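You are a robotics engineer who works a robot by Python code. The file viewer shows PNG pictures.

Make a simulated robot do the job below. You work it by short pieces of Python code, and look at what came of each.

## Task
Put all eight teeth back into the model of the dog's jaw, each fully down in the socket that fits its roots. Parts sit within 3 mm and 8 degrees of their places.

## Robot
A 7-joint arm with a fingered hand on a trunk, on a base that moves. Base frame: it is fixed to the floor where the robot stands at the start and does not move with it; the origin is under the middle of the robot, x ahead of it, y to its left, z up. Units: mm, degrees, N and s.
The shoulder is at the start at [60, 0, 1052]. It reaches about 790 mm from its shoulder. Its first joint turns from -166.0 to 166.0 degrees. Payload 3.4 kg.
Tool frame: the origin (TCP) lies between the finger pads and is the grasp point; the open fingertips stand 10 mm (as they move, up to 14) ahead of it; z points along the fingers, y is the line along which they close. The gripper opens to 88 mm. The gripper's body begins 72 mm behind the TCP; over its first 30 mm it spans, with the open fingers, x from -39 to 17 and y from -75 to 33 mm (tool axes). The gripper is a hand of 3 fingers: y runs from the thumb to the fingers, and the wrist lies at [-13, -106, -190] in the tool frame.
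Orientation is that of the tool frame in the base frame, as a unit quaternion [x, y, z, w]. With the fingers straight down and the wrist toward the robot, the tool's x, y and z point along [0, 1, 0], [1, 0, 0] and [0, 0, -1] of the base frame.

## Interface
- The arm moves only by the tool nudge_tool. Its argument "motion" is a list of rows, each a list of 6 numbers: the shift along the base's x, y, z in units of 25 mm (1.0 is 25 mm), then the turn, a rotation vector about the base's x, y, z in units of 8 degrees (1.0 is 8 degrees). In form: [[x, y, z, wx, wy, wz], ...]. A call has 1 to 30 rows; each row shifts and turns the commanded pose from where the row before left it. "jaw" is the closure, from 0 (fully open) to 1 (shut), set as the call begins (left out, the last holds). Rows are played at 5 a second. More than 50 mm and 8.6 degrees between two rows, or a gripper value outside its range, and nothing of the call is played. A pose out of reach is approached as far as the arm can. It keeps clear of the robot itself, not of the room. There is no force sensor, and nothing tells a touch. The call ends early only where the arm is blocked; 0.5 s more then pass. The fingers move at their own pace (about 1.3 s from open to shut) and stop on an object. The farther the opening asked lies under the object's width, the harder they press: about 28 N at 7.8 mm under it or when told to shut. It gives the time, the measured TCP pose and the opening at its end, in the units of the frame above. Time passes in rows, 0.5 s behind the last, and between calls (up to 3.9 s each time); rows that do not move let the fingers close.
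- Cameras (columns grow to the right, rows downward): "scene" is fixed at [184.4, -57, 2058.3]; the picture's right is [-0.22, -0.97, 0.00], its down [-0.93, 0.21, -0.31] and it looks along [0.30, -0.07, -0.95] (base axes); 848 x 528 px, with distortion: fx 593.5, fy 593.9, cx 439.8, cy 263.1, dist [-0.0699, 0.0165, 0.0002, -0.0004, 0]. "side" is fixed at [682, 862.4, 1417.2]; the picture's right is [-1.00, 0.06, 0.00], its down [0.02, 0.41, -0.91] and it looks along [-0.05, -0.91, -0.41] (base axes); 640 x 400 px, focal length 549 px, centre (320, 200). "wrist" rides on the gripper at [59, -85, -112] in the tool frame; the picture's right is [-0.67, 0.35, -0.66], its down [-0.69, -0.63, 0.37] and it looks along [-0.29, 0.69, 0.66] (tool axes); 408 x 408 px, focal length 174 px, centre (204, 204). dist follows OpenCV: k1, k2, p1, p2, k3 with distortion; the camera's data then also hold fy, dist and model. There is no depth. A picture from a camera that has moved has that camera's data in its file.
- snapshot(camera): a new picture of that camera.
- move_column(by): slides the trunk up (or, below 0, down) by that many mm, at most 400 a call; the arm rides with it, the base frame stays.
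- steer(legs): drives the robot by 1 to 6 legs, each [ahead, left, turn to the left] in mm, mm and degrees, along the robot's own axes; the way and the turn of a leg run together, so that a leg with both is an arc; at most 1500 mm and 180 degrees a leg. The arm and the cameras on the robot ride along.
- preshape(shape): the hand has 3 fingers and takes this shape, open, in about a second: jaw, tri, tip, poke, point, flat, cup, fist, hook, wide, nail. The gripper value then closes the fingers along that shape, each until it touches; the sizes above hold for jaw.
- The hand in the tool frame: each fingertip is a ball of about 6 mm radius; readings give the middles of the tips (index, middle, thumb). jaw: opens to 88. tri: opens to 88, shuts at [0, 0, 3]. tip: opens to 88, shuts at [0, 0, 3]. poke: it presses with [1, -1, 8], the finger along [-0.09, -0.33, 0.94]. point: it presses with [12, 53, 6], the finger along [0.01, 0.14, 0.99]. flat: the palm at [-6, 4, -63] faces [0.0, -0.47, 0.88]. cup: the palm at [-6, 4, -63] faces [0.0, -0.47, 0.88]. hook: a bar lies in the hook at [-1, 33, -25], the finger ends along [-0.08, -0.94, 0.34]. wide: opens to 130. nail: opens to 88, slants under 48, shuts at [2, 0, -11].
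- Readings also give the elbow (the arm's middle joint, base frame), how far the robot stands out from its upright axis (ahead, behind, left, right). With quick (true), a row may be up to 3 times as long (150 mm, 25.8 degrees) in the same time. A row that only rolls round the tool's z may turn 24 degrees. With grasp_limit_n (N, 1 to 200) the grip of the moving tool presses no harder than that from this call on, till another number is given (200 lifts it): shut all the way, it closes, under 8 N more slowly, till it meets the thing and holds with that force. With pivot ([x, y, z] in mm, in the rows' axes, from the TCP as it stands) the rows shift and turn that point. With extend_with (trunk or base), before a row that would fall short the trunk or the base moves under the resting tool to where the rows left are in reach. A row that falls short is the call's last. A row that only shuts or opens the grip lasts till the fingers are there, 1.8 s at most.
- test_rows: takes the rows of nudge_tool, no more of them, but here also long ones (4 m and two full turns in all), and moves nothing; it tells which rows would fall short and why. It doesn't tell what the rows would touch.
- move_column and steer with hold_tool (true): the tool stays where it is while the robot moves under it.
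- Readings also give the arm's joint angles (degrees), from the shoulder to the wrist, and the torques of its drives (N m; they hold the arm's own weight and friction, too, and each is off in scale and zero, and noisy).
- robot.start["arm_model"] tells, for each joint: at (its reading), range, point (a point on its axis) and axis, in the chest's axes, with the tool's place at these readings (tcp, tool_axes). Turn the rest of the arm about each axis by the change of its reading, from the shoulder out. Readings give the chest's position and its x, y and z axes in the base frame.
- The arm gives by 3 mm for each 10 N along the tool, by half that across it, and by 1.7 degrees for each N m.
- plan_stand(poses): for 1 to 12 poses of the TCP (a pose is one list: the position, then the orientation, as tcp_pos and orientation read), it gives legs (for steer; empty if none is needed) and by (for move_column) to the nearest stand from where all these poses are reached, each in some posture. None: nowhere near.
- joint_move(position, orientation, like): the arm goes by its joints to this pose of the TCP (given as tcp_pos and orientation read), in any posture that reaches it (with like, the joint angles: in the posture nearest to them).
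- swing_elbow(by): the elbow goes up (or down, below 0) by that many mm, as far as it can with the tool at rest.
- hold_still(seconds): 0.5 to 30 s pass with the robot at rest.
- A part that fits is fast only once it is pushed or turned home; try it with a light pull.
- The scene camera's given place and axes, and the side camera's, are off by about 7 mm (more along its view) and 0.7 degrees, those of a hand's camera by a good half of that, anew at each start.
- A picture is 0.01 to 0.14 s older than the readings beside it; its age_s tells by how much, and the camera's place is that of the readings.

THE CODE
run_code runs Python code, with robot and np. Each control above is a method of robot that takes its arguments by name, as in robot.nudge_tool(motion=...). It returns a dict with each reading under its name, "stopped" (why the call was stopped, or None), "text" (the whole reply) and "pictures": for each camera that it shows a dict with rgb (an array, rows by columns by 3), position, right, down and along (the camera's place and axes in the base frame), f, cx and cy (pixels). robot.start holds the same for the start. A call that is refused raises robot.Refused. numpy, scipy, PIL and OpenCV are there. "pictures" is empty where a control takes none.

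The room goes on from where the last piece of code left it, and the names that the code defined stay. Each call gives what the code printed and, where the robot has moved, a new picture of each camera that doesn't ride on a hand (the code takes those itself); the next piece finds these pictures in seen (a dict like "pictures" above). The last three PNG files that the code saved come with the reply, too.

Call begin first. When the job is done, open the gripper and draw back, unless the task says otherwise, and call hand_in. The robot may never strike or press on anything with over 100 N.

Request:
begin()

```text
The code runs in /workdir/runs/start0.
clock: 0.0
tcp_pos: [345.6, -209.1, 1220.5]
orientation: [0.707, 0.707, 0.0, 0.0]
grip_width: 87.5
shape: jaw
fingertips: [[5.2, 48.9, 1.8], [-8.6, 50.4, 2.4], [0.1, -49.6, 1.2]]
joint angles: [51.1, -10.1, 0.1, 88.3, 28.6, 78.1, -51.1]
joint torques: [-0.32, -4.33, 0.23, -4.76, 0.32, -0.28, 0.04]
elbow: [53.9, 8.0, 1314.4]
trunk travel left (down, up): [-525.0, 65.0]
robot x, y, heading: [1.3, -0.3, 0.1]
stands out: [408.0, 267.0, 281.0, 271.0]
chest position: [-0.8, -0.3, 1051.4]
chest axes: [[1.0, 0.0, 0.0007], [0.0, 1.0, -0.0003], [-0.0007, 0.0003, 1.0]]
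at 0 s; pictures: scene, side
```

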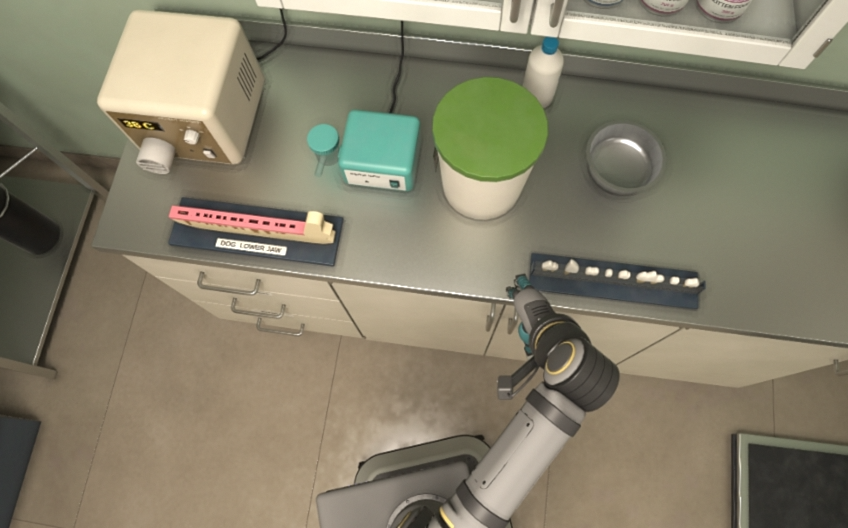

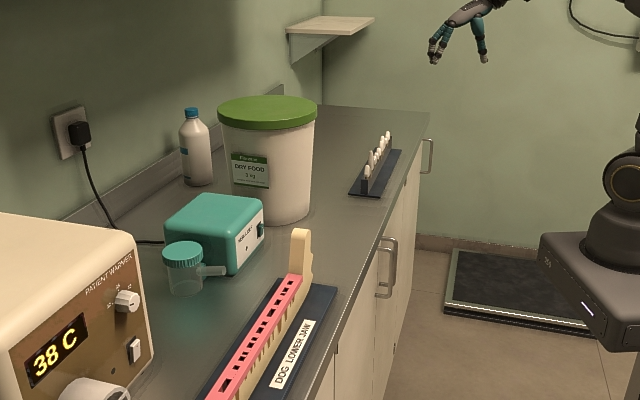

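```python
import numpy as np, cv2
from PIL import Image
s=robot.start
for k,v in s.items():
    if k not in('pictures','text'): print(k,v)
for c,p in s['pictures'].items():
    print(c,{k:v for k,v in p.items() if k!='rgb'})
def crop(rgb,x0,y0,x1,y1,sc,name):
    im=Image.fromarray(np.asarray(rgb)[y0:y1,x0:x1]).resize((int((x1-x0)*sc),int((y1-y0)*sc)),Image.BICUBIC); im.save(name)
rgb=s['pictures']['scene']['rgb']
crop(rgb,155,180,355,280,6,'a.png')
crop(rgb,515,235,715,325,6,'b.png')
crop(s['pictures']['side']['rgb'],180,110,440,400,4,'c.png')
```

```text
stopped None
clock 0.0
tcp_pos [345.6, -209.1, 1220.5]
orientation [0.707, 0.707, 0.0, 0.0]
grip_width 87.5
shape jaw
fingertips [[5.2, 48.9, 1.8], [-8.6, 50.4, 2.4], [0.1, -49.6, 1.2]]
joint angles [51.1, -10.1, 0.1, 88.3, 28.6, 78.1, -51.1]
joint torques [-0.32, -4.33, 0.23, -4.76, 0.32, -0.28, 0.04]
elbow [53.9, 8.0, 1314.4]
trunk travel left (down, up) [-525.0, 65.0]
robot x, y, heading [1.3, -0.3, 0.1]
stands out [408.0, 267.0, 281.0, 271.0]
chest position [-0.8, -0.3, 1051.4]
chest axes [[1.0, 0.0, 0.0007], [0.0, 1.0, -0.0003], [-0.0007, 0.0003, 1.0]]
arm_model {'at': [51.11, -10.1, 0.06, 88.29, 28.59, 78.06, -51.09], 'range': [[-164.0, 164.0], [-84.0, 118.0], [-147.0, 147.0], [2.0, 147.0], [-164.0, 164.0], [-115.0, 115.0], [-172.0, 172.0]], 'point': [[60.6, -0.3, -153.2], [60.7, -0.3, 0.3], [52.2, 10.3, 77.2], [53.4, 8.9, 262.7], [110.2, -61.3, 316.5], [240.2, -222.1, 359.6], [282.3, -222.1, 303.6]], 'axis': [[-0.0007, 0.0003, -1.0], [0.7784, 0.6278, -0.0003], [-0.1094, 0.1362, 0.9846], [0.7777, 0.6286, -0.0005], [0.6155, -0.7613, 0.204], [0.6218, 0.628, 0.4679], [0.6012, 0.0002, -0.7991]], 'slides': [False, False, False, False, False, False, False], 'tcp': [346.0, -209.4, 169.7], 'tool_axes': [[0.0, 1.0, 0.0002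], [1.0, 0.0, -0.0008], [-0.0008, 0.0002, -1.0]]}
scene {'position': array([ 184.4,  -57. , 2058.3]), 'right': array([-0.2235, -0.9747,  0.    ]), 'down': array([-0.9259,  0.2123, -0.3124]), 'along': array([ 0.3045, -0.0698, -0.95  ]), 'f': 593.5, 'cx': 439.8, 'cy': 263.1, 'fy': 593.9, 'dist': array([-0.0699,  0.0165,  0.0002, -0.0004,  0.    ]), 'model': 'radial', 'age_s': 0.09}
wrist {'position': array([ 260.7, -150.1, 1333.9]), 'right': array([ 0.3471, -0.6698,  0.6563]), 'down': array([-0.6292, -0.6853, -0.3666]), 'along': array([ 0.6954, -0.2857, -0.6594]), 'f': 174.1, 'cx': 204.0, 'cy': 204.0, 'age_s': 0.09}
side {'position': array([ 682. ,  862.4, 1417.2]), 'right': array([-0.9982,  0.0597,  0.    ]), 'down': array([ 0.0245,  0.4091, -0.9122]), 'along': array([-0.0545, -0.9105, -0.4098]), 'f': 548.6, 'cx': 320.0, 'cy': 200.0, 'age_s': 0.1}
at 0 s; pictures: a.png, b.png, c.png
```

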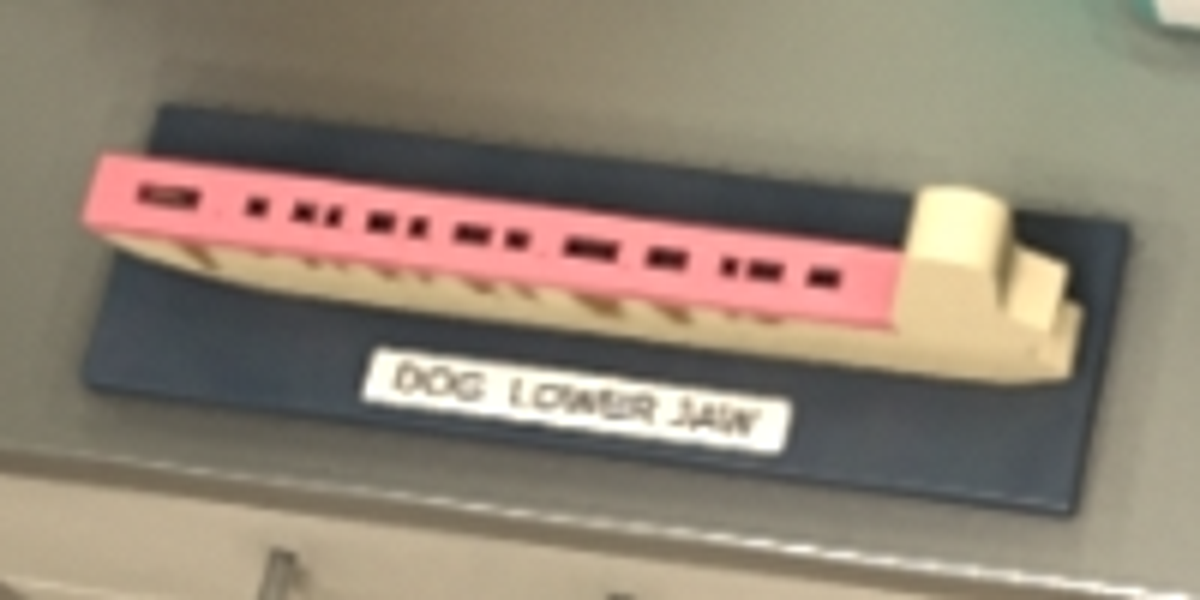

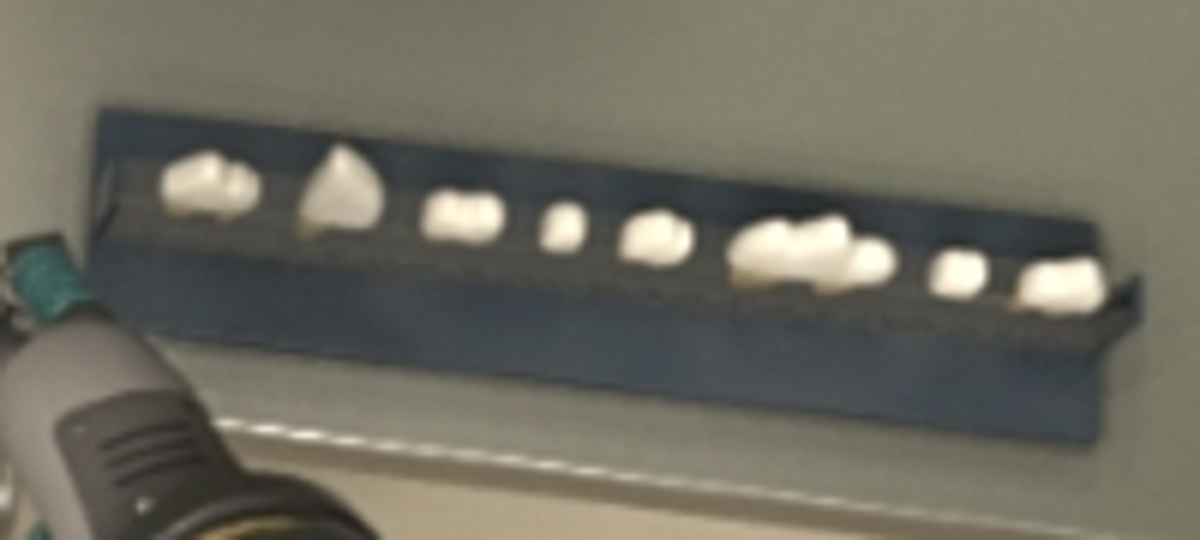

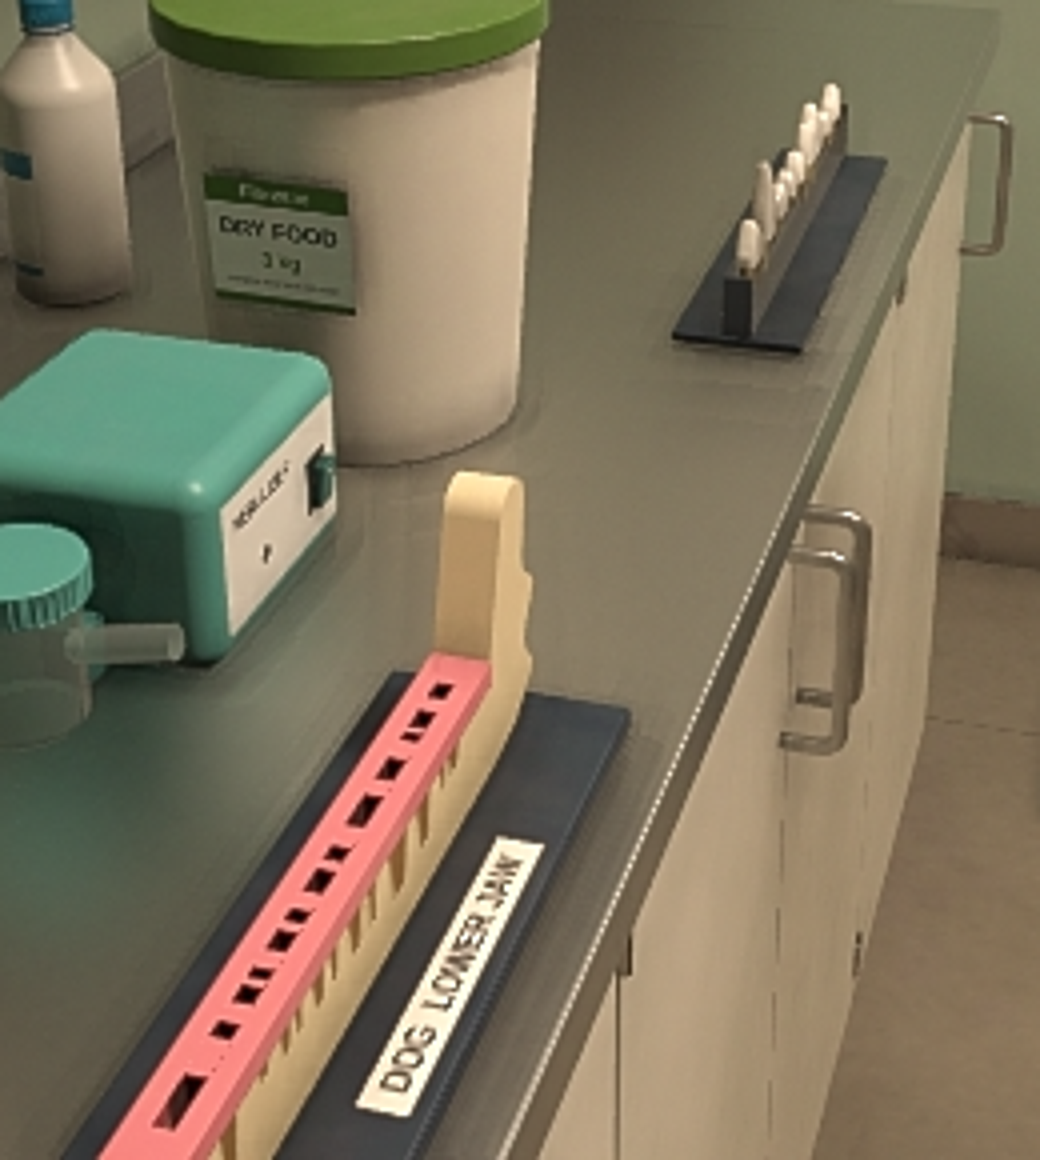

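```python
from scipy.spatial.transform import Rotation as Rot
np.set_printoptions(precision=2,suppress=True,linewidth=150)
def ray(p,u,v):
    K=np.array([[p['f'],0,p['cx']],[0,p.get('fy',p['f']),p['cy']],[0,0,1.]])
    d=np.array(p.get('dist',np.zeros(5)),float)
    x,y=cv2.undistortPoints(np.array([[[u,v]]],float),K,d)[0,0]
    r=x*np.array(p['right'])+y*np.array(p['down'])+np.array(p['along'])
    return np.array(p['position'],float),r/np.linalg.norm(r)
def proj(p,X):
    X=np.atleast_2d(np.array(X,float))-np.array(p['position'])
    c=np.stack([X@np.array(p['right']),X@np.array(p['down']),X@np.array(p['along'])],1)
    K=np.array([[p['f'],0,p['cx']],[0,p.get('fy',p['f']),p['cy']],[0,0,1.]])
    d=np.array(p.get('dist',np.zeros(5)),float)
    return cv2.projectPoints(c,np.zeros(3),np.zeros(3),K,d)[0][:,0]
def tri(rays):
    A=np.zeros((3,3));b=np.zeros(3)
    for o,r in rays:
        M=np.eye(3)-np.outer(r,r);A+=M;b+=M@o
    X=np.linalg.solve(A,b)
    return X,[np.linalg.norm(np.cross(X-o,r)) for o,r in rays]
def onz(p,u,v,z):
    o,r=ray(p,u,v);return o+r*(z-o[2])/r[2]
S0=s['pictures']['scene'];D0=s['pictures']['side']
def A(x,y):return (155+x/6,180+y/6)
def B(x,y):return (515+x/6,235+y/6)
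def C(x,y):return (180+x/4,110+y/4)
for n,a,c in [('canine sock',A(168,196),C(182,1100)),('M3 sock',A(824,277),C(441,691)),('plate front right',A(1075,515),C(630,710)),('plate back right',A(1130,225),C(395,672)),('ramus top',A(960,200),C(485,475)),
   ('rack plate FL',B(75,325),C(801,348)),('rack plate BL',B(102,107),C(673,336)),('rack FR',B(1095,443),C(887,160)),('canine tip',B(342,147),C(765,162)),('T1',B(212,155),C(750,222)),('T8',B(1085,262),C(832,86))]:
    print(n,tri([ray(S0,*a),ray(D0,*c)]))
Image.fromarray(s['pictures']['wrist']['rgb']).resize((816,816),Image.BICUBIC).save('w.png')
```

```text
canine sock (array([764.16, 350.78, 948.33]), [np.float64(0.0006905725591097091), np.float64(0.0006905725590958813)])
M3 sock (array([684.01, 133.84, 948.65]), [np.float64(0.9258686027823454), np.float64(0.9258686027820068)])
plate front right (array([602.53,  70.83, 894.93]), [np.float64(2.234351547760965), np.float64(2.234351547760846)])
plate back right (array([703.9 ,  33.97, 894.8 ]), [np.float64(1.5080670896590553), np.float64(1.5080670896588142)])
ramus top (array([ 667.18,   76.66, 1014.83]), [np.float64(2.246127182190023), np.float64(2.246127182189983)])
rack plate FL (array([ 466.73, -305.68,  893.89]), [np.float64(3.652242597953671), np.float64(3.6522425979537414)])
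rack plate BL (array([ 540.14, -336.2 ,  890.58]), [np.float64(2.4636642240612345), np.float64(2.4636642240610382)])
rack FR (array([ 349.18, -635.53,  894.13]), [np.float64(5.093230103567427), np.float64(5.093230103567327)])
canine tip (array([ 481.5 , -385.63,  982.45]), [np.float64(1.8761541582284351), np.float64(1.8761541582285934)])
T1 (array([ 494.94, -350.66,  957.37]), [np.float64(1.5226045974487303), np.float64(1.5226045974484554)])
T8 (array([ 397.  , -622.54,  955.53]), [np.float64(2.985941690527849), np.float64(2.9859416905275578)])
at 0 s; pictures: w.png
```

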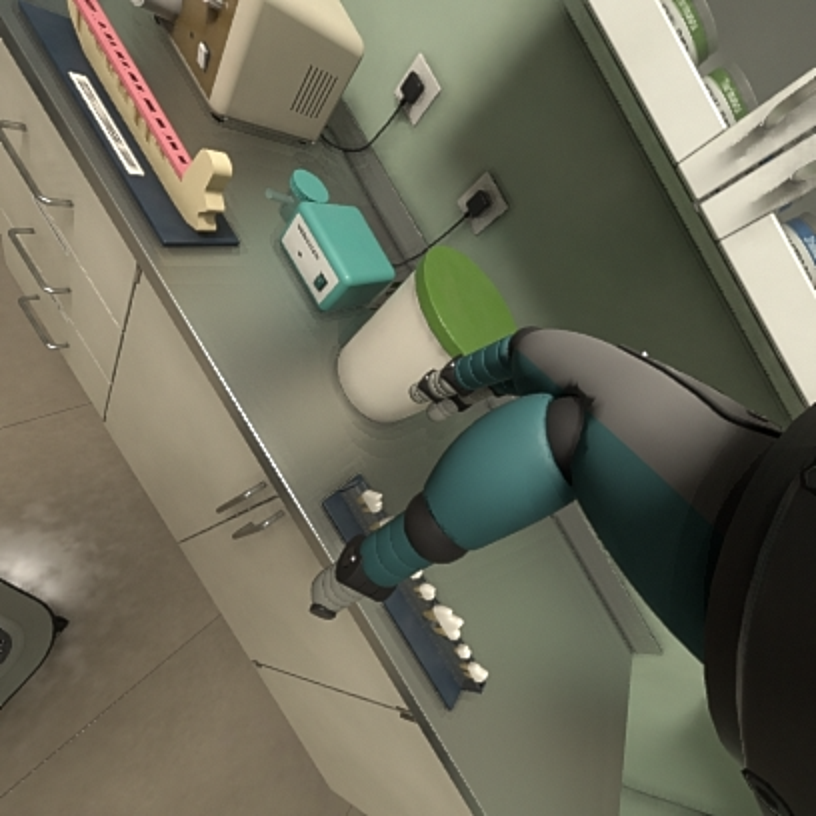

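```python
ang=np.radians(-20.2)
N=np.array([np.cos(ang),np.sin(ang),0]);T=np.array([-np.sin(ang),np.cos(ang),0]);Z=np.array([0,0,1.])
Rd=np.stack([T,N,-Z],1)
qd=Rot.from_matrix(Rd).as_quat();print(qd)
def W(n,t,z):return n*N+t*T+z*Z
def NT(X):X=np.array(X);return np.array([X@N,X@T,X[...,2]]).T
for X in ([494.94,-350.66,957.37],[397.,-622.54,955.53],[764.16,350.78,948.33],[684.01,133.84,948.65]):print(NT(X))
def P(X,R=Rd):return [float(a) for a in X]+[float(a) for a in Rot.from_matrix(R).as_quat()]
for ts in ([-447,-158,362,593],[-447,-158],[362,593]):
    r=robot.plan_stand(poses=[P(W(590,t,z)) for t in ts for z in (950,1040)])
    print(r['text'])
```

```text
[0.82 0.57 0.   0.  ]
[ 585.58 -158.19  957.37]
[ 587.54 -447.17  955.53]
[596.04 593.07 948.33]
[595.72 361.8  948.65]
legs: None
by: None
legs: [[75.0, -225.0, 0.0]]
by: 0.0
legs: [[225.0, 150.0, 0.0]]
by: 0.0
at 0 s; pictures: scene, side
```

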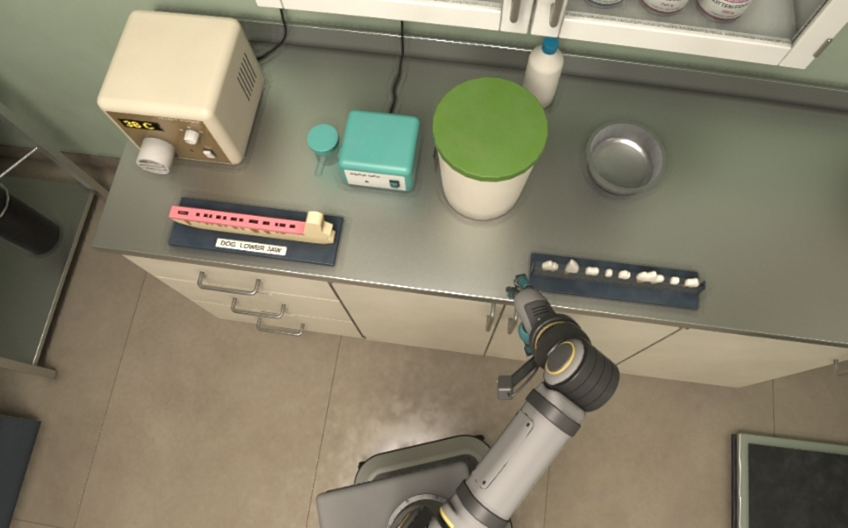

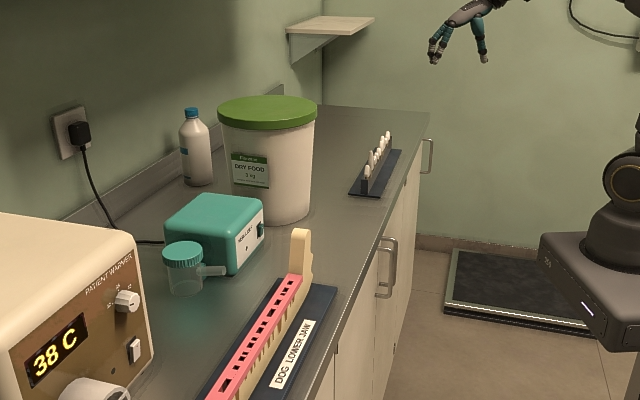

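```python
for n,(u,v),z in [('scale corner',(733,433),50),('scale corner2',(735,527),50),('cart leg foot',(55,375),0),('cart shelf',(40,365),200),('left dark',(40,421),0),('cab foot',(340,337),0),('cab foot',(740,385),0),('counter edge',(330,281),890),('counter edge',(680,326),890),('counter left corner',(95,246),890),('base front',(420,445),250),('base fl',(362,462),250),('base fr',(480,437),250),('bucket lid',(490,128),1100),('warmer FR',(237,163),890),('warmer FL',(140,150),890)]:
    print(n,NT(onz(S0,u,v,z)))
```

```text
scale corner [ 382.4  -948.08   50.  ]
scale corner2 [  88.99 -952.82   50.  ]
cart leg foot [ 279.08 1392.32    0.  ]
cart shelf [ 294.44 1318.29  200.  ]
left dark [ 118.19 1396.16    0.  ]
cab foot [548.46 409.49   0.  ]
cab foot [ 553.53 -999.12    0.  ]
counter edge [506.79 277.97 890.  ]
counter edge [ 502.6  -440.99  890.  ]
counter left corner [518.55 795.52 890.  ]
base front [218.97  72.   250.  ]
base fl [149.58 232.98 250.  ]
base fr [ 263.74 -100.01  250.  ]
bucket lid [ 777.25   -8.5  1100.  ]
warmer FR [748.39 534.36 890.  ]
warmer FL [754.49 764.05 890.  ]
at 0 s; pictures: none, as the robot has not moved
```

```python
last=dict(s)
def upd(r):
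    global last
    last=r
    if r.get('stopped'):print('STOPPED',r['stopped'])
    return r
def curR():return Rot.from_quat(last['orientation']).as_matrix()
def curX():return np.array(last['tcp_pos'],float)
def show(r=None):
    r=r or last
    R=Rot.from_quat(r['orientation']).as_matrix()
    print('t=%.1f'%r['clock'],'ntz',NT(r['tcp_pos']),'rot vs Rd',NT(Rot.from_matrix(R@Rd.T).as_rotvec(degrees=True)),'w',r['grip_width'],'base',r['robot x, y, heading'],'q',r['joint angles'])
r=upd(robot.steer(legs=[[0,0,-20.3]]));print(r['text'])
r=upd(robot.steer(legs=[[90,-280,0]]));print(r['text']);show()
```

```text
clock: 1.4
tcp_pos: [247.7, -317.6, 1221.2]
orientation: [0.823, 0.568, 0.001, 0.001]
grip_width: 87.6
shape: jaw
fingertips: [[5.2, 48.9, 1.8], [-8.6, 50.4, 2.4], [0.1, -49.6, 1.2]]
joint angles: [51.1, -10.1, 0.1, 88.3, 28.6, 78.0, -51.1]
joint torques: [-0.48, -4.56, 0.44, -4.72, 0.32, -0.31, 0.06]
elbow: [54.8, -9.2, 1313.5]
trunk travel left (down, up): [-525.0, 65.0]
robot x, y, heading: [-1.7, -5.5, -20.9]
stands out: [408.0, 275.0, 263.0, 271.0]
chest position: [-0.7, -0.1, 1051.4]
chest axes: [[0.934, -0.3572, 0.0006], [0.3572, 0.934, -0.0003], [-0.0005, 0.0005, 1.0]]
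clock: 3.7
tcp_pos: [230.8, -612.7, 1221.8]
orientation: [0.823, 0.568, 0.001, 0.001]
grip_width: 87.6
shape: jaw
fingertips: [[5.2, 48.9, 1.8], [-8.6, 50.4, 2.4], [0.1, -49.6, 1.2]]
joint angles: [51.1, -10.1, 0.1, 88.4, 28.6, 78.0, -51.1]
joint torques: [-0.36, -4.31, 0.24, -4.74, 0.35, -0.27, 0.03]
elbow: [35.4, -304.0, 1313.7]
trunk travel left (down, up): [-525.0, 65.0]
robot x, y, heading: [-18.7, -291.6, -20.6]
stands out: [408.0, 278.0, 277.0, 280.0]
chest position: [-16.9, -294.2, 1051.9]
chest axes: [[0.9339, -0.3574, 0.0006], [0.3574, 0.9339, -0.0001], [-0.0005, 0.0003, 1.0]]
t=3.7 ntz [ 428.17 -495.32 1221.8 ] rot vs Rd [ 0.03 -0.16 -0.58] w 87.6 base [-18.7, -291.6, -20.6] q [51.1, -10.1, 0.1, 88.4, 28.6, 78.0, -51.1]
at 4 s; pictures: scene, side
```

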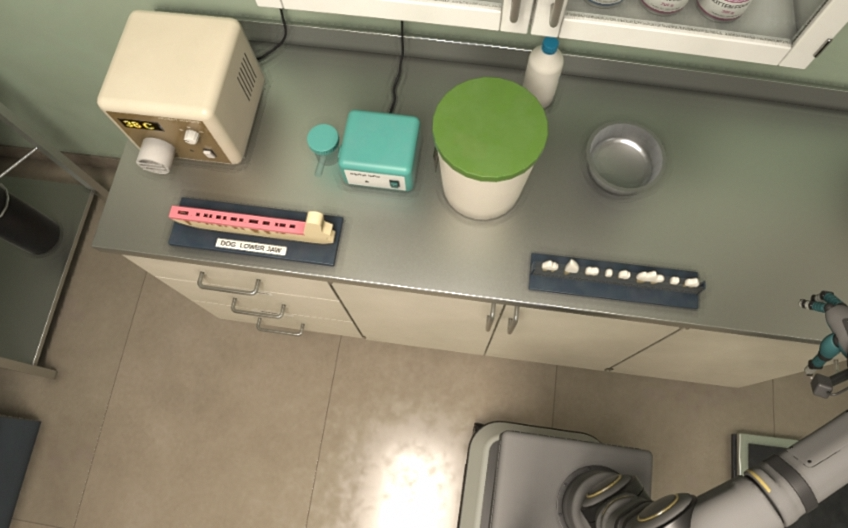

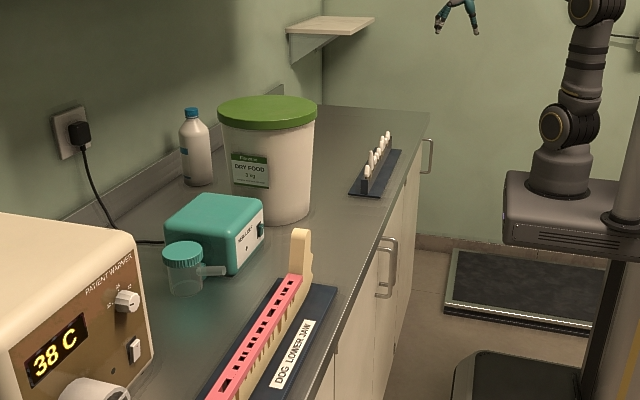

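```python
def rows_to(X,R,step=25.,astep=6.,X0=None,R0=None):
    X0=curX() if X0 is None else X0; R0=curR() if R0 is None else R0
    d=np.array(X,float)-X0; w=Rot.from_matrix(R@R0.T).as_rotvec(degrees=True)
    n=int(max(1,np.ceil(np.linalg.norm(d)/step),np.ceil(np.linalg.norm(w)/astep)))
    return [[float(a) for a in np.r_[d/n/25,w/n/8]] for _ in range(n)]
def play(rows,**kw):
    for i in range(0,len(rows),30):
        r=upd(robot.nudge_tool(motion=rows[i:i+30],**kw))
        if r.get('stopped'):break
    return r
def goto(X,R=None,step=25.,astep=6.,**kw):
    R=curR() if R is None else R
    return play(rows_to(X,R,step,astep),**kw)
shots=[]
def snap(name=None,sc=2.5,cam='wrist'):
    r=robot.snapshot(camera=cam);p=dict(r['pictures'][cam])
    p['tcp']=curX();p['R']=curR();p['tips']=last.get('fingertips');p['q']=last['joint angles'];p['base']=last['robot x, y, heading'];p['cam']=cam
    shots.append(p)
    if name:
        h,w=p['rgb'].shape[:2]
        Image.fromarray(p['rgb']).resize((int(w*sc),int(h*sc)),Image.BICUBIC).save(name)
    return p
r=goto(W(540,-300,1080),Rd);show();print(r['text'])
p=snap('w.png');print({k:v for k,v in p.items() if k!='rgb'})
```

```text
t=7.2 ntz [ 541.64 -301.84 1081.6 ] rot vs Rd [ 0.    0.   -0.32] w 87.6 base [-18.7, -291.4, -20.6] q [40.1, -13.5, 30.3, 115.7, 18.6, 40.3, -19.0]
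clock: 7.2
tcp_pos: [404.1, -470.3, 1081.6]
orientation: [0.822, 0.57, 0.0, 0.0]
grip_width: 87.6
shape: jaw
fingertips: [[5.2, 48.9, 1.8], [-8.6, 50.4, 2.4], [0.1, -49.6, 1.2]]
joint angles: [40.1, -13.5, 30.3, 115.7, 18.6, 40.3, -19.0]
joint torques: [-0.06, -2.95, -0.72, -5.4, 0.05, -0.47, -0.01]
elbow: [36.5, -279.3, 1310.5]
joints allow a turn about the tool's z of: [140.0, -130.0]
trunk travel left (down, up): [-525.0, 65.0]
robot x, y, heading: [-18.7, -291.4, -20.6]
stands out: [519.0, 278.0, 277.0, 280.0]
chest position: [-17.3, -293.6, 1051.1]
chest axes: [[0.9339, -0.3575, 0.0006], [0.3575, 0.9339, -0.0006], [-0.0003, 0.0007, 1.0]]
{'position': array([ 345.6, -385.7, 1191.9]), 'right': array([ 0.09, -0.75,  0.66]), 'down': array([-0.83, -0.42, -0.37]), 'along': array([ 0.55, -0.51, -0.66]), 'f': 174.1, 'cx': 204.0, 'cy': 204.0, 'age_s': 0.089, 'tcp': array([ 404.1, -470.3, 1081.6]), 'R': array([[ 0.35,  0.94,  0.  ],
       [ 0.94, -0.35,  0.  ],
       [ 0.  ,  0.  , -1.  ]]), 'tips': [[5.2, 48.9, 1.8], [-8.6, 50.4, 2.4], [0.1, -49.6, 1.2]], 'q': [40.1, -13.5, 30.3, 115.7, 18.6, 40.3, -19.0], 'base': [-18.7, -291.4, -20.6], 'cam': 'wrist'}
at 7 s; pictures: scene, side, w.png
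```

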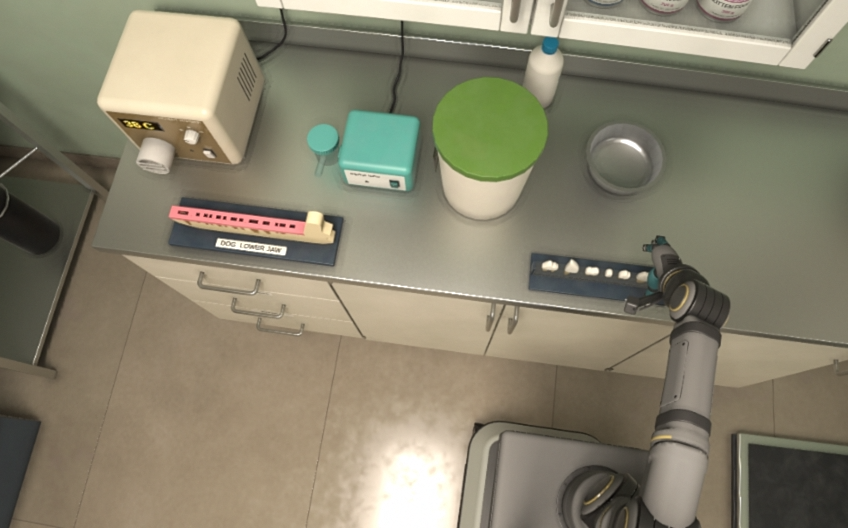

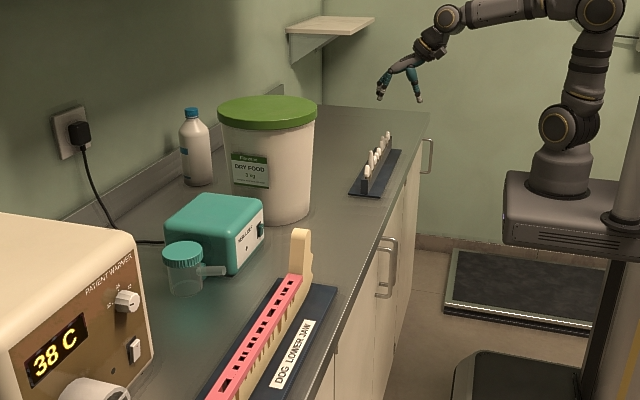

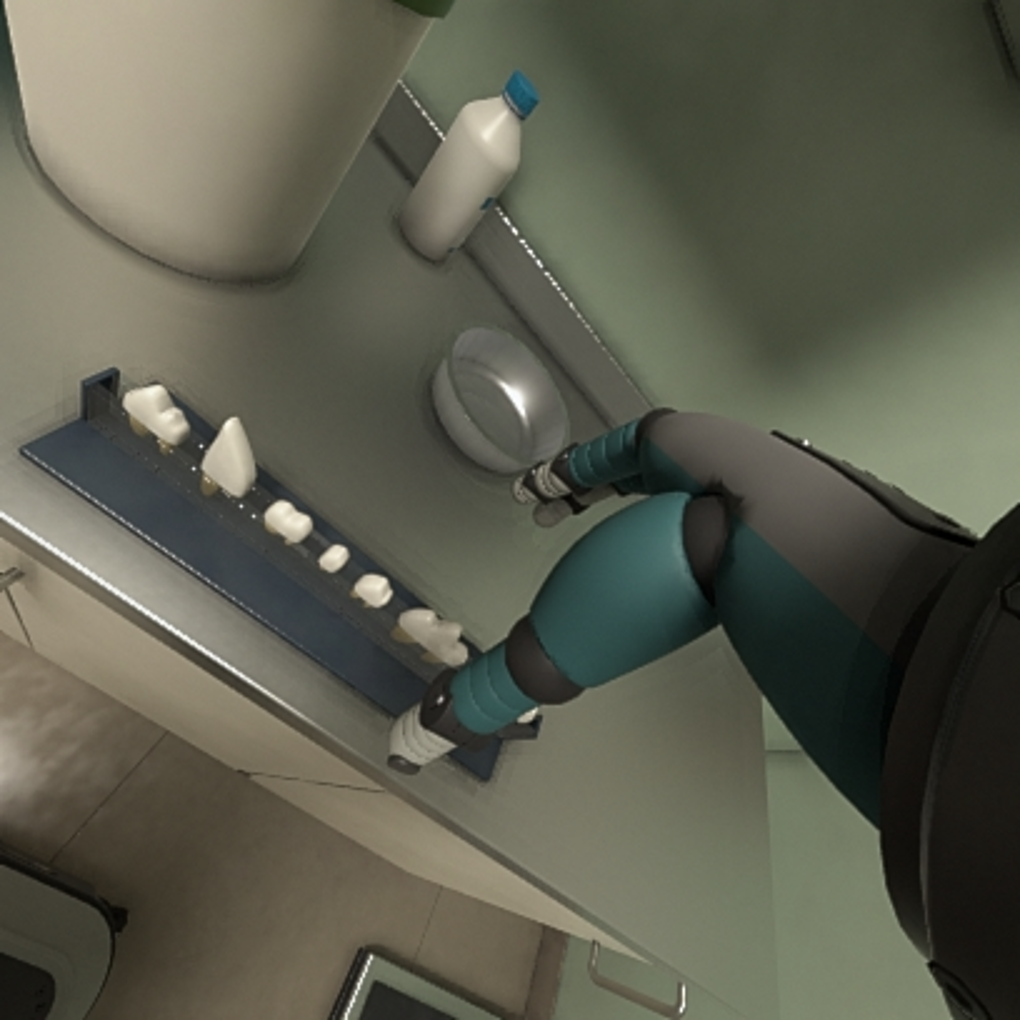

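```python
def ortho(p,o,a,b,w,h,res):
    # plane picture: o = top-left 3D, a = right dir, b = down dir, w,h in mm, res px/mm
    uu,vv=np.meshgrid((np.arange(int(w*res))+.5)/res,(np.arange(int(h*res))+.5)/res)
    X=o+uu[...,None]*a+vv[...,None]*b
    Xc=X.reshape(-1,3)-np.array(p['position'])
    x=Xc@np.array(p['right']);y=Xc@np.array(p['down']);z=np.maximum(Xc@np.array(p['along']),1e-3)
    x=x/z;y=y/z
    d=p.get('dist')
    if d is not None:
        r2=x*x+y*y;k=1+d[0]*r2+d[1]*r2*r2+d[4]*r2**3
        x,y=x*k+2*d[2]*x*y+d[3]*(r2+2*x*x),y*k+d[2]*(r2+2*y*y)+2*d[3]*x*y
    u=(x*p['f']+p['cx']+PO).reshape(uu.shape).astype(np.float32);v=(y*p.get('fy',p['f'])+p['cy']+PO).reshape(uu.shape).astype(np.float32)
    return cv2.remap(np.ascontiguousarray(p['rgb']),u,v,cv2.INTER_CUBIC)
PO=-0.5
def grid(im,x0,dx,y0,dy,res,step=10):
    im=im.copy();h,w=im.shape[:2]
    for val in np.arange(np.ceil(min(x0,x0+dx*w/res)/step)*step,max(x0,x0+dx*w/res),step):
        u=int(round((val-x0)*dx*res-.5));cv2.line(im,(u,0),(u,8),(255,255,0),1);cv2.line(im,(u,h-8),(u,h),(255,255,0),1)
        cv2.putText(im,'%d'%val,(u-14,20),0,0.38,(255,255,0),1,cv2.LINE_AA)
    for val in np.arange(np.ceil(min(y0,y0+dy*h/res)/step)*step,max(y0,y0+dy*h/res),step):
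        v=int(round((val-y0)*dy*res-.5));cv2.line(im,(0,v),(8,v),(0,255,255),1);cv2.line(im,(w-8,v),(w,v),(0,255,255),1)
        cv2.putText(im,'%d'%val,(10,v+4),0,0.38,(0,255,255),1,cv2.LINE_AA)
    return im
def front(p,n,t0,t1,z0,z1,res=5,g=True):
    im=ortho(p,W(n,t1,z1),-T,-Z,t1-t0,z1-z0,res)
    return grid(im,t1,-1,z1,-1,res) if g else im
def top(p,z,t0,t1,n0,n1,res=5,g=True):
    im=ortho(p,W(n1,t1,z),-T,-N,t1-t0,n1-n0,res)
    return grid(im,t1,-1,n1,-1,res) if g else im
def save(im,name):Image.fromarray(im).save(name)
def RR(n=0,t=0,z=0):return Rot.from_rotvec(z*Z,degrees=True).as_matrix()@Rot.from_rotvec(t*T,degrees=True).as_matrix()@Rot.from_rotvec(n*N,degrees=True).as_matrix()@Rd
CAMT=np.array([59,-85,-112.])
for a in (-45,45): print(a,NT(RR(n=a)@CAMT))
r=goto(W(560,-220,1010),Rd,jaw=1.0);show();print(last['fingertips'])
p1=snap('w.png')
r=goto(W(560,-320,1010),Rd);show()
p2=snap()
r=goto(W(560,-430,1010),Rd);show()
p3=snap()
save(np.vstack([front(q,586,-480,-120,900,1000,4) for q in (p1,p2,p3)]),'a.png')
```

```text
-45 [-85.   120.92  37.48]
45 [-85.   -37.48 120.92]
t=8.8 ntz [ 558.34 -218.65 1008.7 ] rot vs Rd [-0.13 -0.19  0.09] w 47.5 base [-18.7, -291.4, -20.6] q [42.7, -4.8, 51.4, 121.1, -4.2, 25.4, 12.2]
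[[5.0, 29.4, 2.3], [-9.2, 29.1, 3.2], [0.3, -28.4, 1.8]]
t=11.8 ntz [ 560.41 -320.72 1009.5 ] rot vs Rd [-0.13 -0.19  0.09] w 0.0 base [-18.7, -291.4, -20.6] q [42.7, -3.4, 33.4, 120.5, 17.0, 26.6, -22.4]
t=13.3 ntz [ 559.24 -427.28 1010.  ] rot vs Rd [0.33 0.47 0.16] w 0.0 base [-18.7, -291.4, -20.6] q [49.2, 4.9, 23.7, 111.9, 26.2, 33.2, -45.1]
at 13 s; pictures: scene, side, w.png, a.png
```

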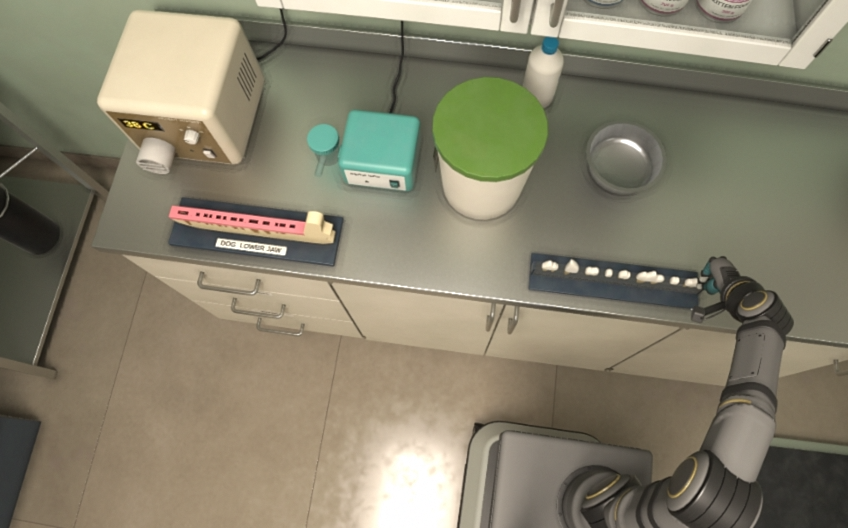

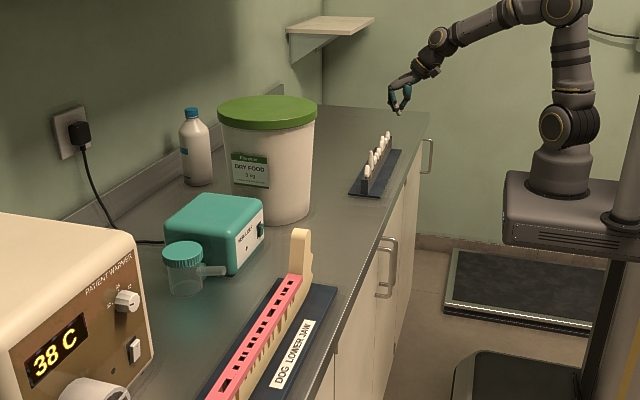

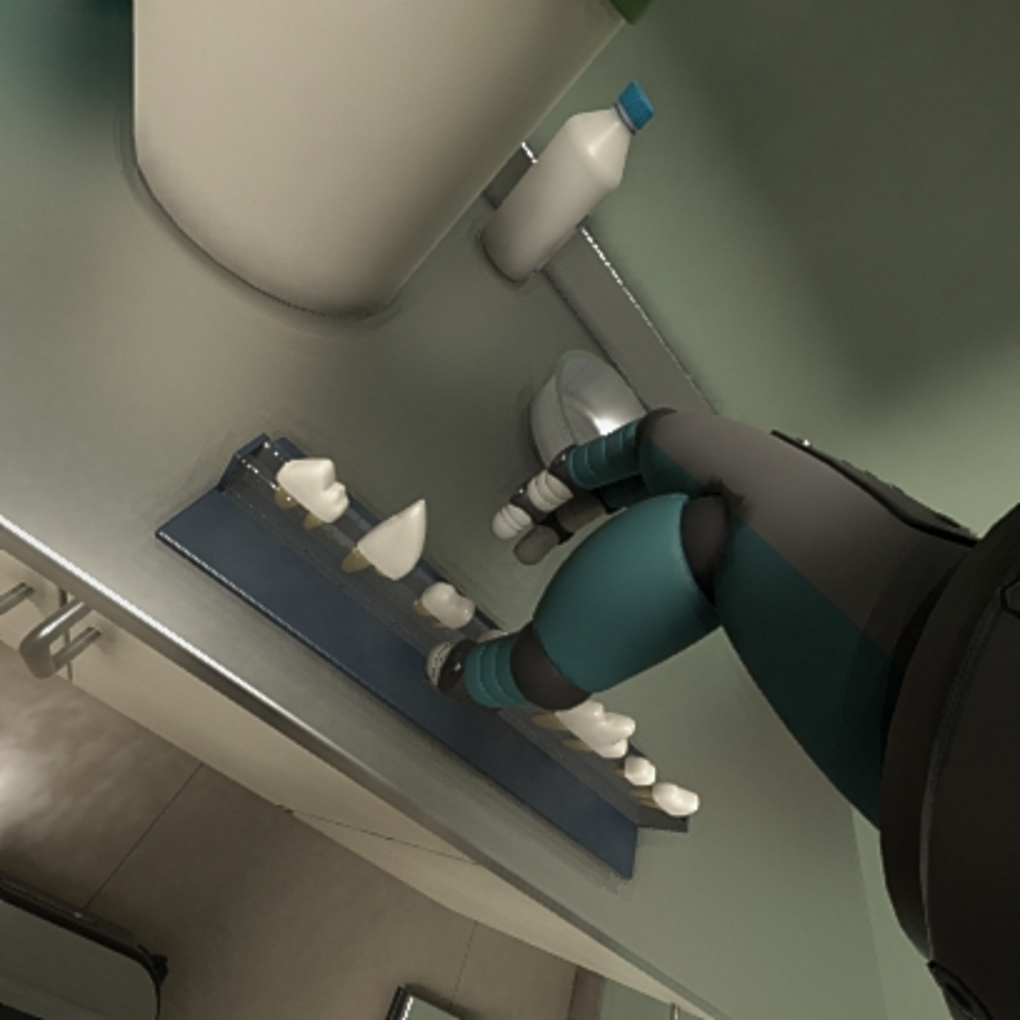

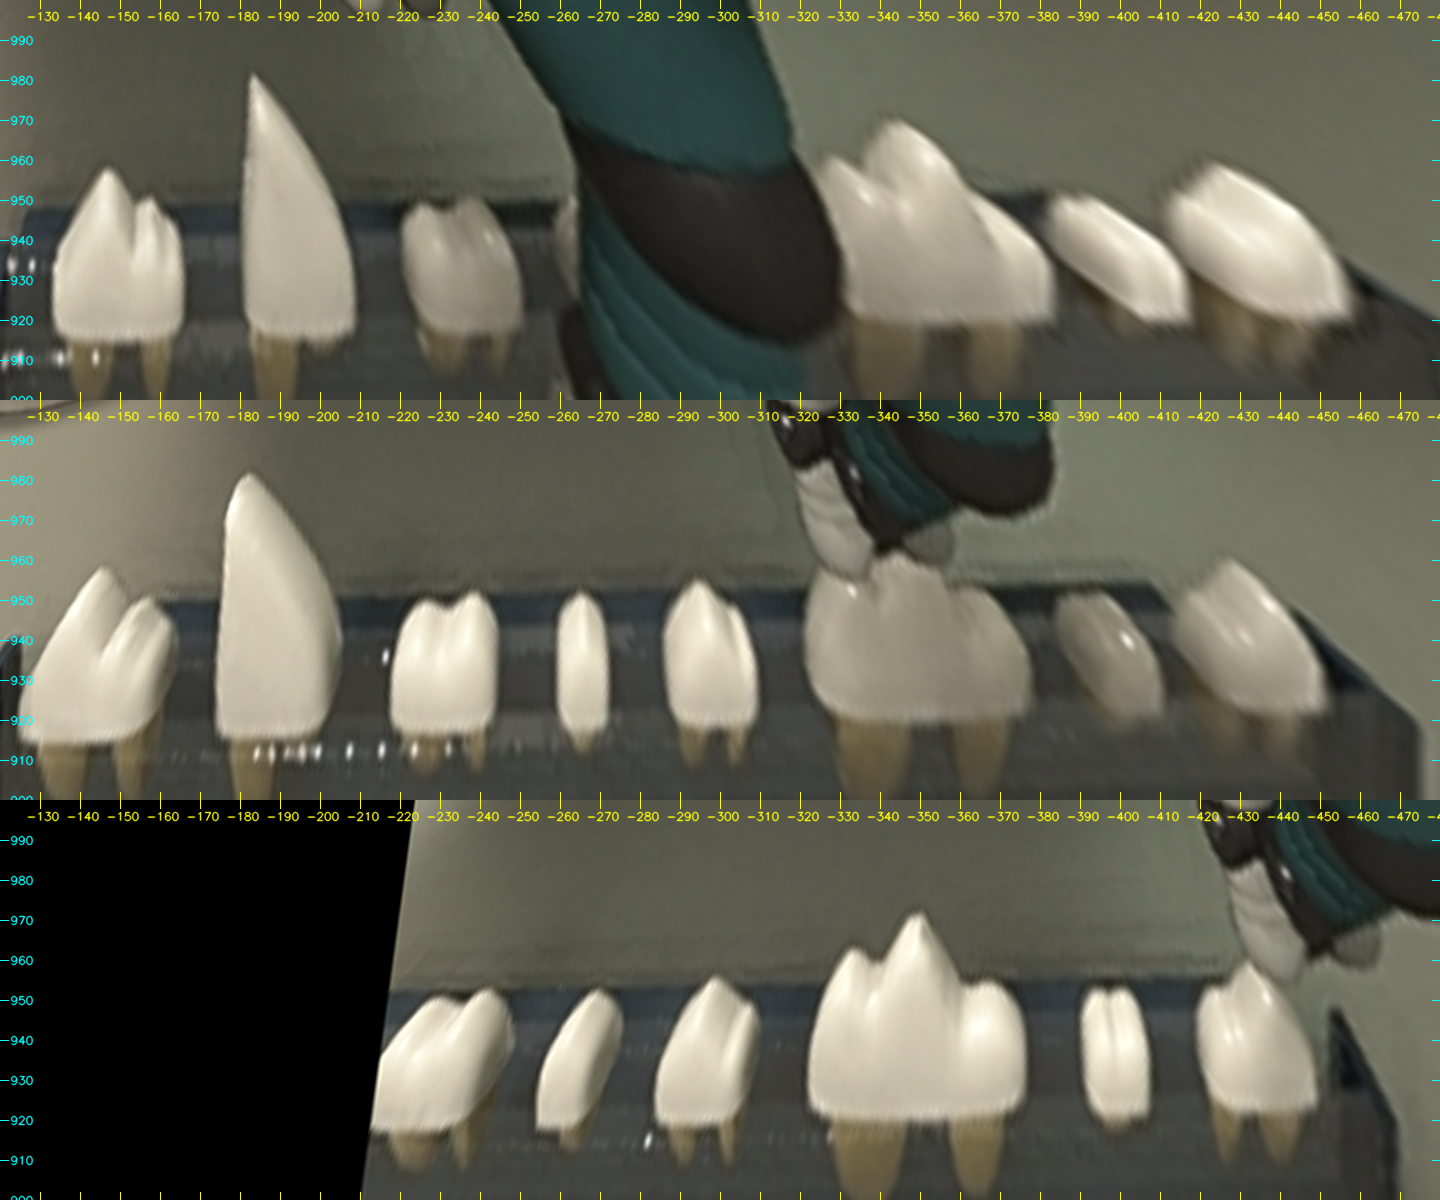

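```python
rack_shots0=[p1,p2,p3]
r=goto(W(520,-300,1090),Rd);show()
def base_nt():
    b=last['robot x, y, heading'];return NT([b[0],b[1],0])[:2],b[2]
def drive(n,t,h=-20.2):
    b=last['robot x, y, heading'];d=W(n,t,0)[:2]-np.array(b[:2]);a=np.radians(b[2])
    leg=[float(d[0]*np.cos(a)+d[1]*np.sin(a)),float(-d[0]*np.sin(a)+d[1]*np.cos(a)),0.]
    legs=[leg]
    if abs(h-b[2])>2:legs.append([0,0,float(h-b[2])])
    r=upd(robot.steer(legs=legs));print('base',base_nt());return r
drive(90,520);show()
r=goto(W(570,470,1060),Rd);show()
p=snap('w.png')
save(top(p,948,300,640,560,630,4),'a.png')
```

```text
t=15.2 ntz [ 520.34 -300.72 1088.9 ] rot vs Rd [-0.16 -0.03 -0.32] w 0.0 base [-18.7, -291.4, -20.6] q [50.9, -21.1, 36.7, 118.2, 28.6, 45.0, -26.9]
base (array([ 92.6 , 506.21]), -20.0)
t=19.7 ntz [ 527.84  495.01 1089.2 ] rot vs Rd [-0.03  0.16  0.57] w 0.0 base [261.7, 443.1, -20.0] q [50.9, -21.0, 36.6, 118.1, 28.6, 45.0, -26.9]
t=20.7 ntz [ 570.39  468.57 1059.9 ] rot vs Rd [ 0.  0. -0.] w 0.0 base [261.7, 442.9, -20.0] q [54.7, -7.3, 42.4, 113.7, 19.6, 36.5, -23.1]
at 21 s; pictures: scene, side, w.png, a.png
```

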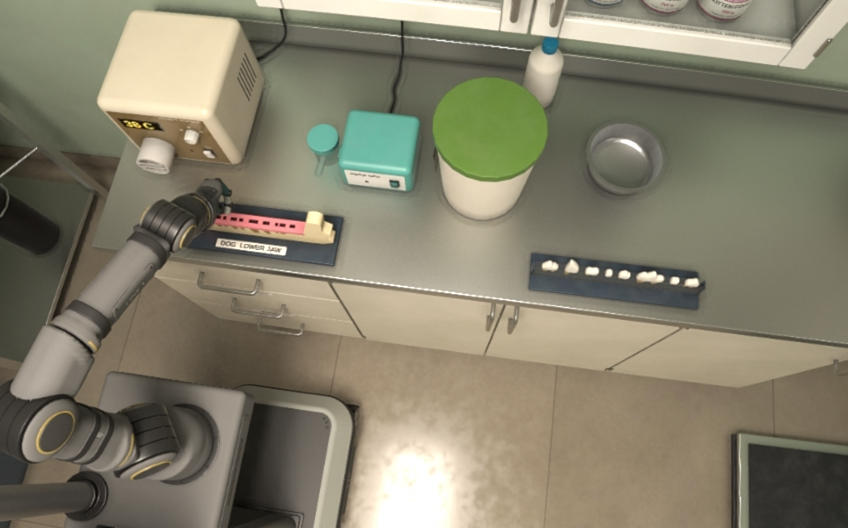

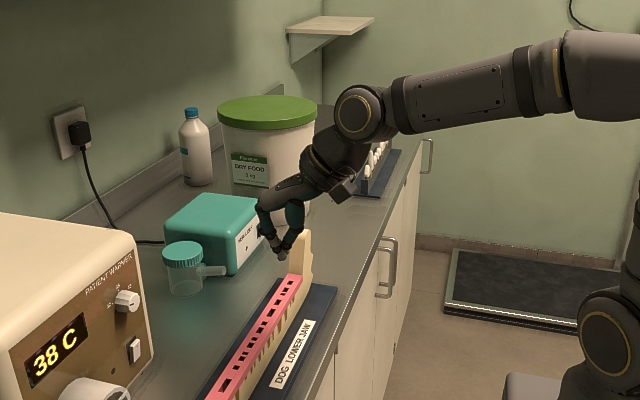

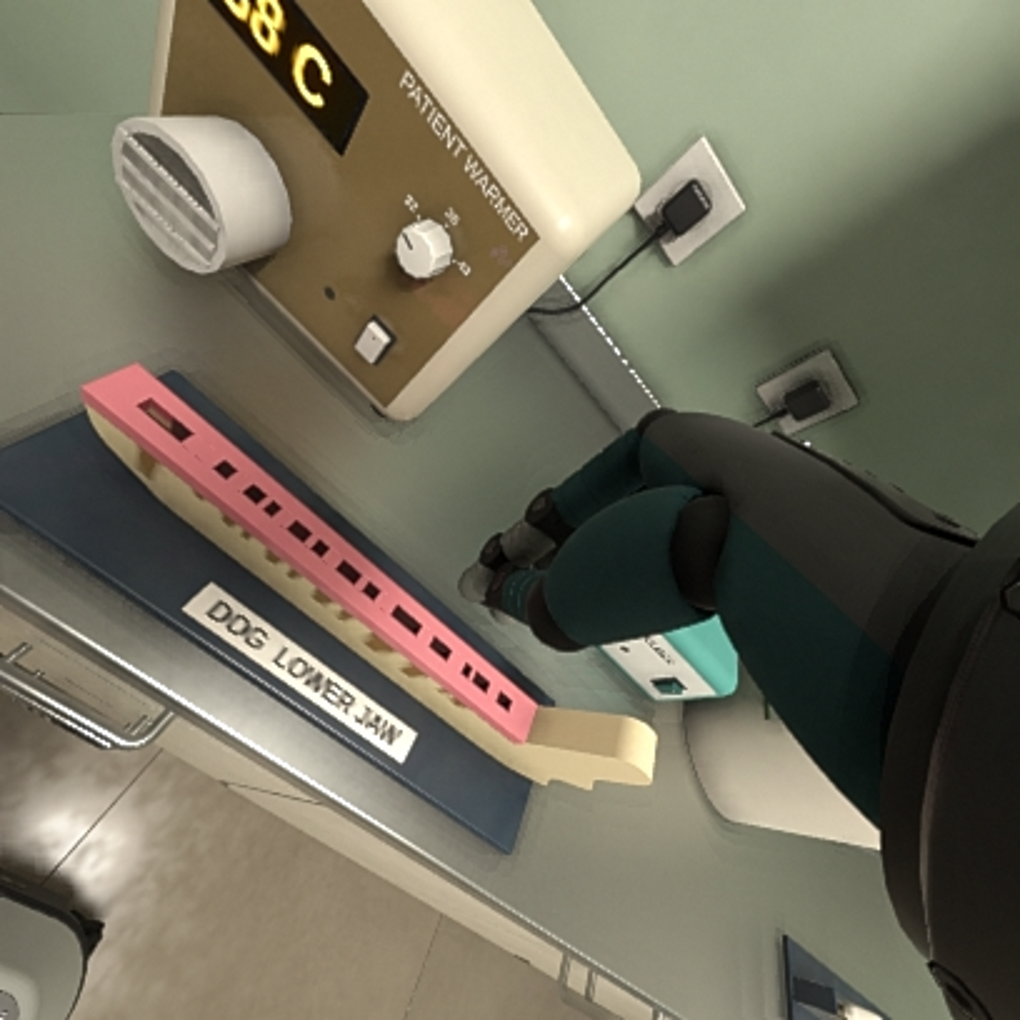

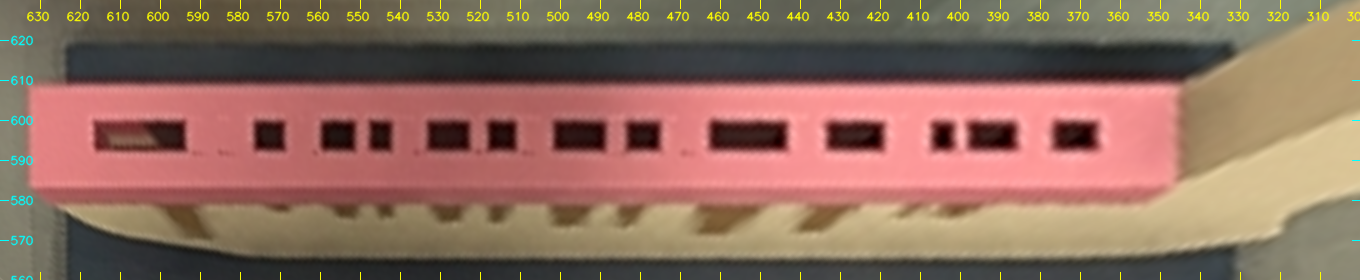

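```python
jaw_shots=[p]
views=[((590,560,1000),(0,0,0)),((590,490,1000),(0,0,0)),((600,420,1000),(0,0,0)),((610,420,1010),(-30,0,0)),((610,490,1000),(-30,0,0)),((600,500,1010),(-30,0,35)),((570,530,1010),(0,0,45)),((560,520,1010),(20,0,0)),((560,480,1010),(0,0,-40)),((590,480,1020),(0,20,-20)),((570,480,1020),(0,-15,0))]
for (X,a) in views:
    R=RR(*a)
    rows=rows_to(W(*X),R,astep=7)
    tr=robot.test_rows(motion=rows)
    print(X,a,'wrist',NT(W(*X)+R@np.array([-13,-106,-190.])),'cam',NT(W(*X)+R@CAMT),tr['text'][:100].replace('\n',' '))
```

```text
(590, 560, 1000) (0, 0, 0) wrist [ 484.  547. 1190.] cam [ 505.  619. 1112.] every row is in reach fingertips at the last pose, as now bent (base frame): [[747.0, 328.0, 998.0],
(590, 490, 1000) (0, 0, 0) wrist [ 484.  477. 1190.] cam [ 505.  549. 1112.] every row is in reach fingertips at the last pose, as now bent (base frame): [[723.0, 262.0, 998.0],
(600, 420, 1000) (0, 0, 0) wrist [ 494.  407. 1190.] cam [ 515.  479. 1112.] every row is in reach fingertips at the last pose, as now bent (base frame): [[708.0, 193.0, 998.0],
(610, 420, 1010) (-30, 0, 0) wrist [ 504.    503.74 1181.04] cam [ 525.    527.1  1077.49] every row is in reach fingertips at the last pose, as now bent (base frame): [[717.0, 188.0, 1006.0]
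(610, 490, 1000) (-30, 0, 0) wrist [ 504.    573.74 1171.04] cam [ 525.    597.1  1067.49] every row is in reach fingertips at the last pose, as now bent (base frame): [[741.0, 254.0, 996.0],
(600, 500, 1010) (-30, 0, 35) wrist [ 465.14  507.8  1181.04] cam [ 468.94  538.97 1077.49] every row is in reach fingertips at the last pose, as now bent (base frame): [[733.0, 266.0, 1006.0]
(570, 530, 1010) (0, 0, 45) wrist [ 504.24  445.85 1200.  ] cam [ 468.18  511.62 1122.  ] every row is in reach fingertips at the last pose, as now bent (base frame): [[715.0, 306.0, 1008.0]
(560, 520, 1010) (20, 0, 0) wrist [ 454.   442.8 1184.1] cam [ 475.    537.14 1135.42] every row is in reach fingertips at the last pose, as now bent (base frame): [[706.0, 301.0, 1010.0]
(560, 480, 1010) (0, 0, -40) wrist [ 470.44  538.18 1200.  ] cam [ 532.81  579.83 1122.  ] every row is in reach fingertips at the last pose, as now bent (base frame): [[695.0, 262.0, 1008.0]
(590, 480, 1020) (0, 20, -20) wrist [ 553.02  479.63 1234.8 ] cam [ 571.12  549.66 1154.32] every row is in reach fingertips at the last pose, as now bent (base frame): [[721.0, 253.0, 1019.0]
(570, 480, 1020) (0, -15, 0) wrist [ 418.44  467.   1176.09] cam [ 458.91  539.   1106.18] every row is in reach fingertips at the last pose, as now bent (base frame): [[701.0, 260.0, 1018.0]
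at 21 s; pictures: scene, side
```

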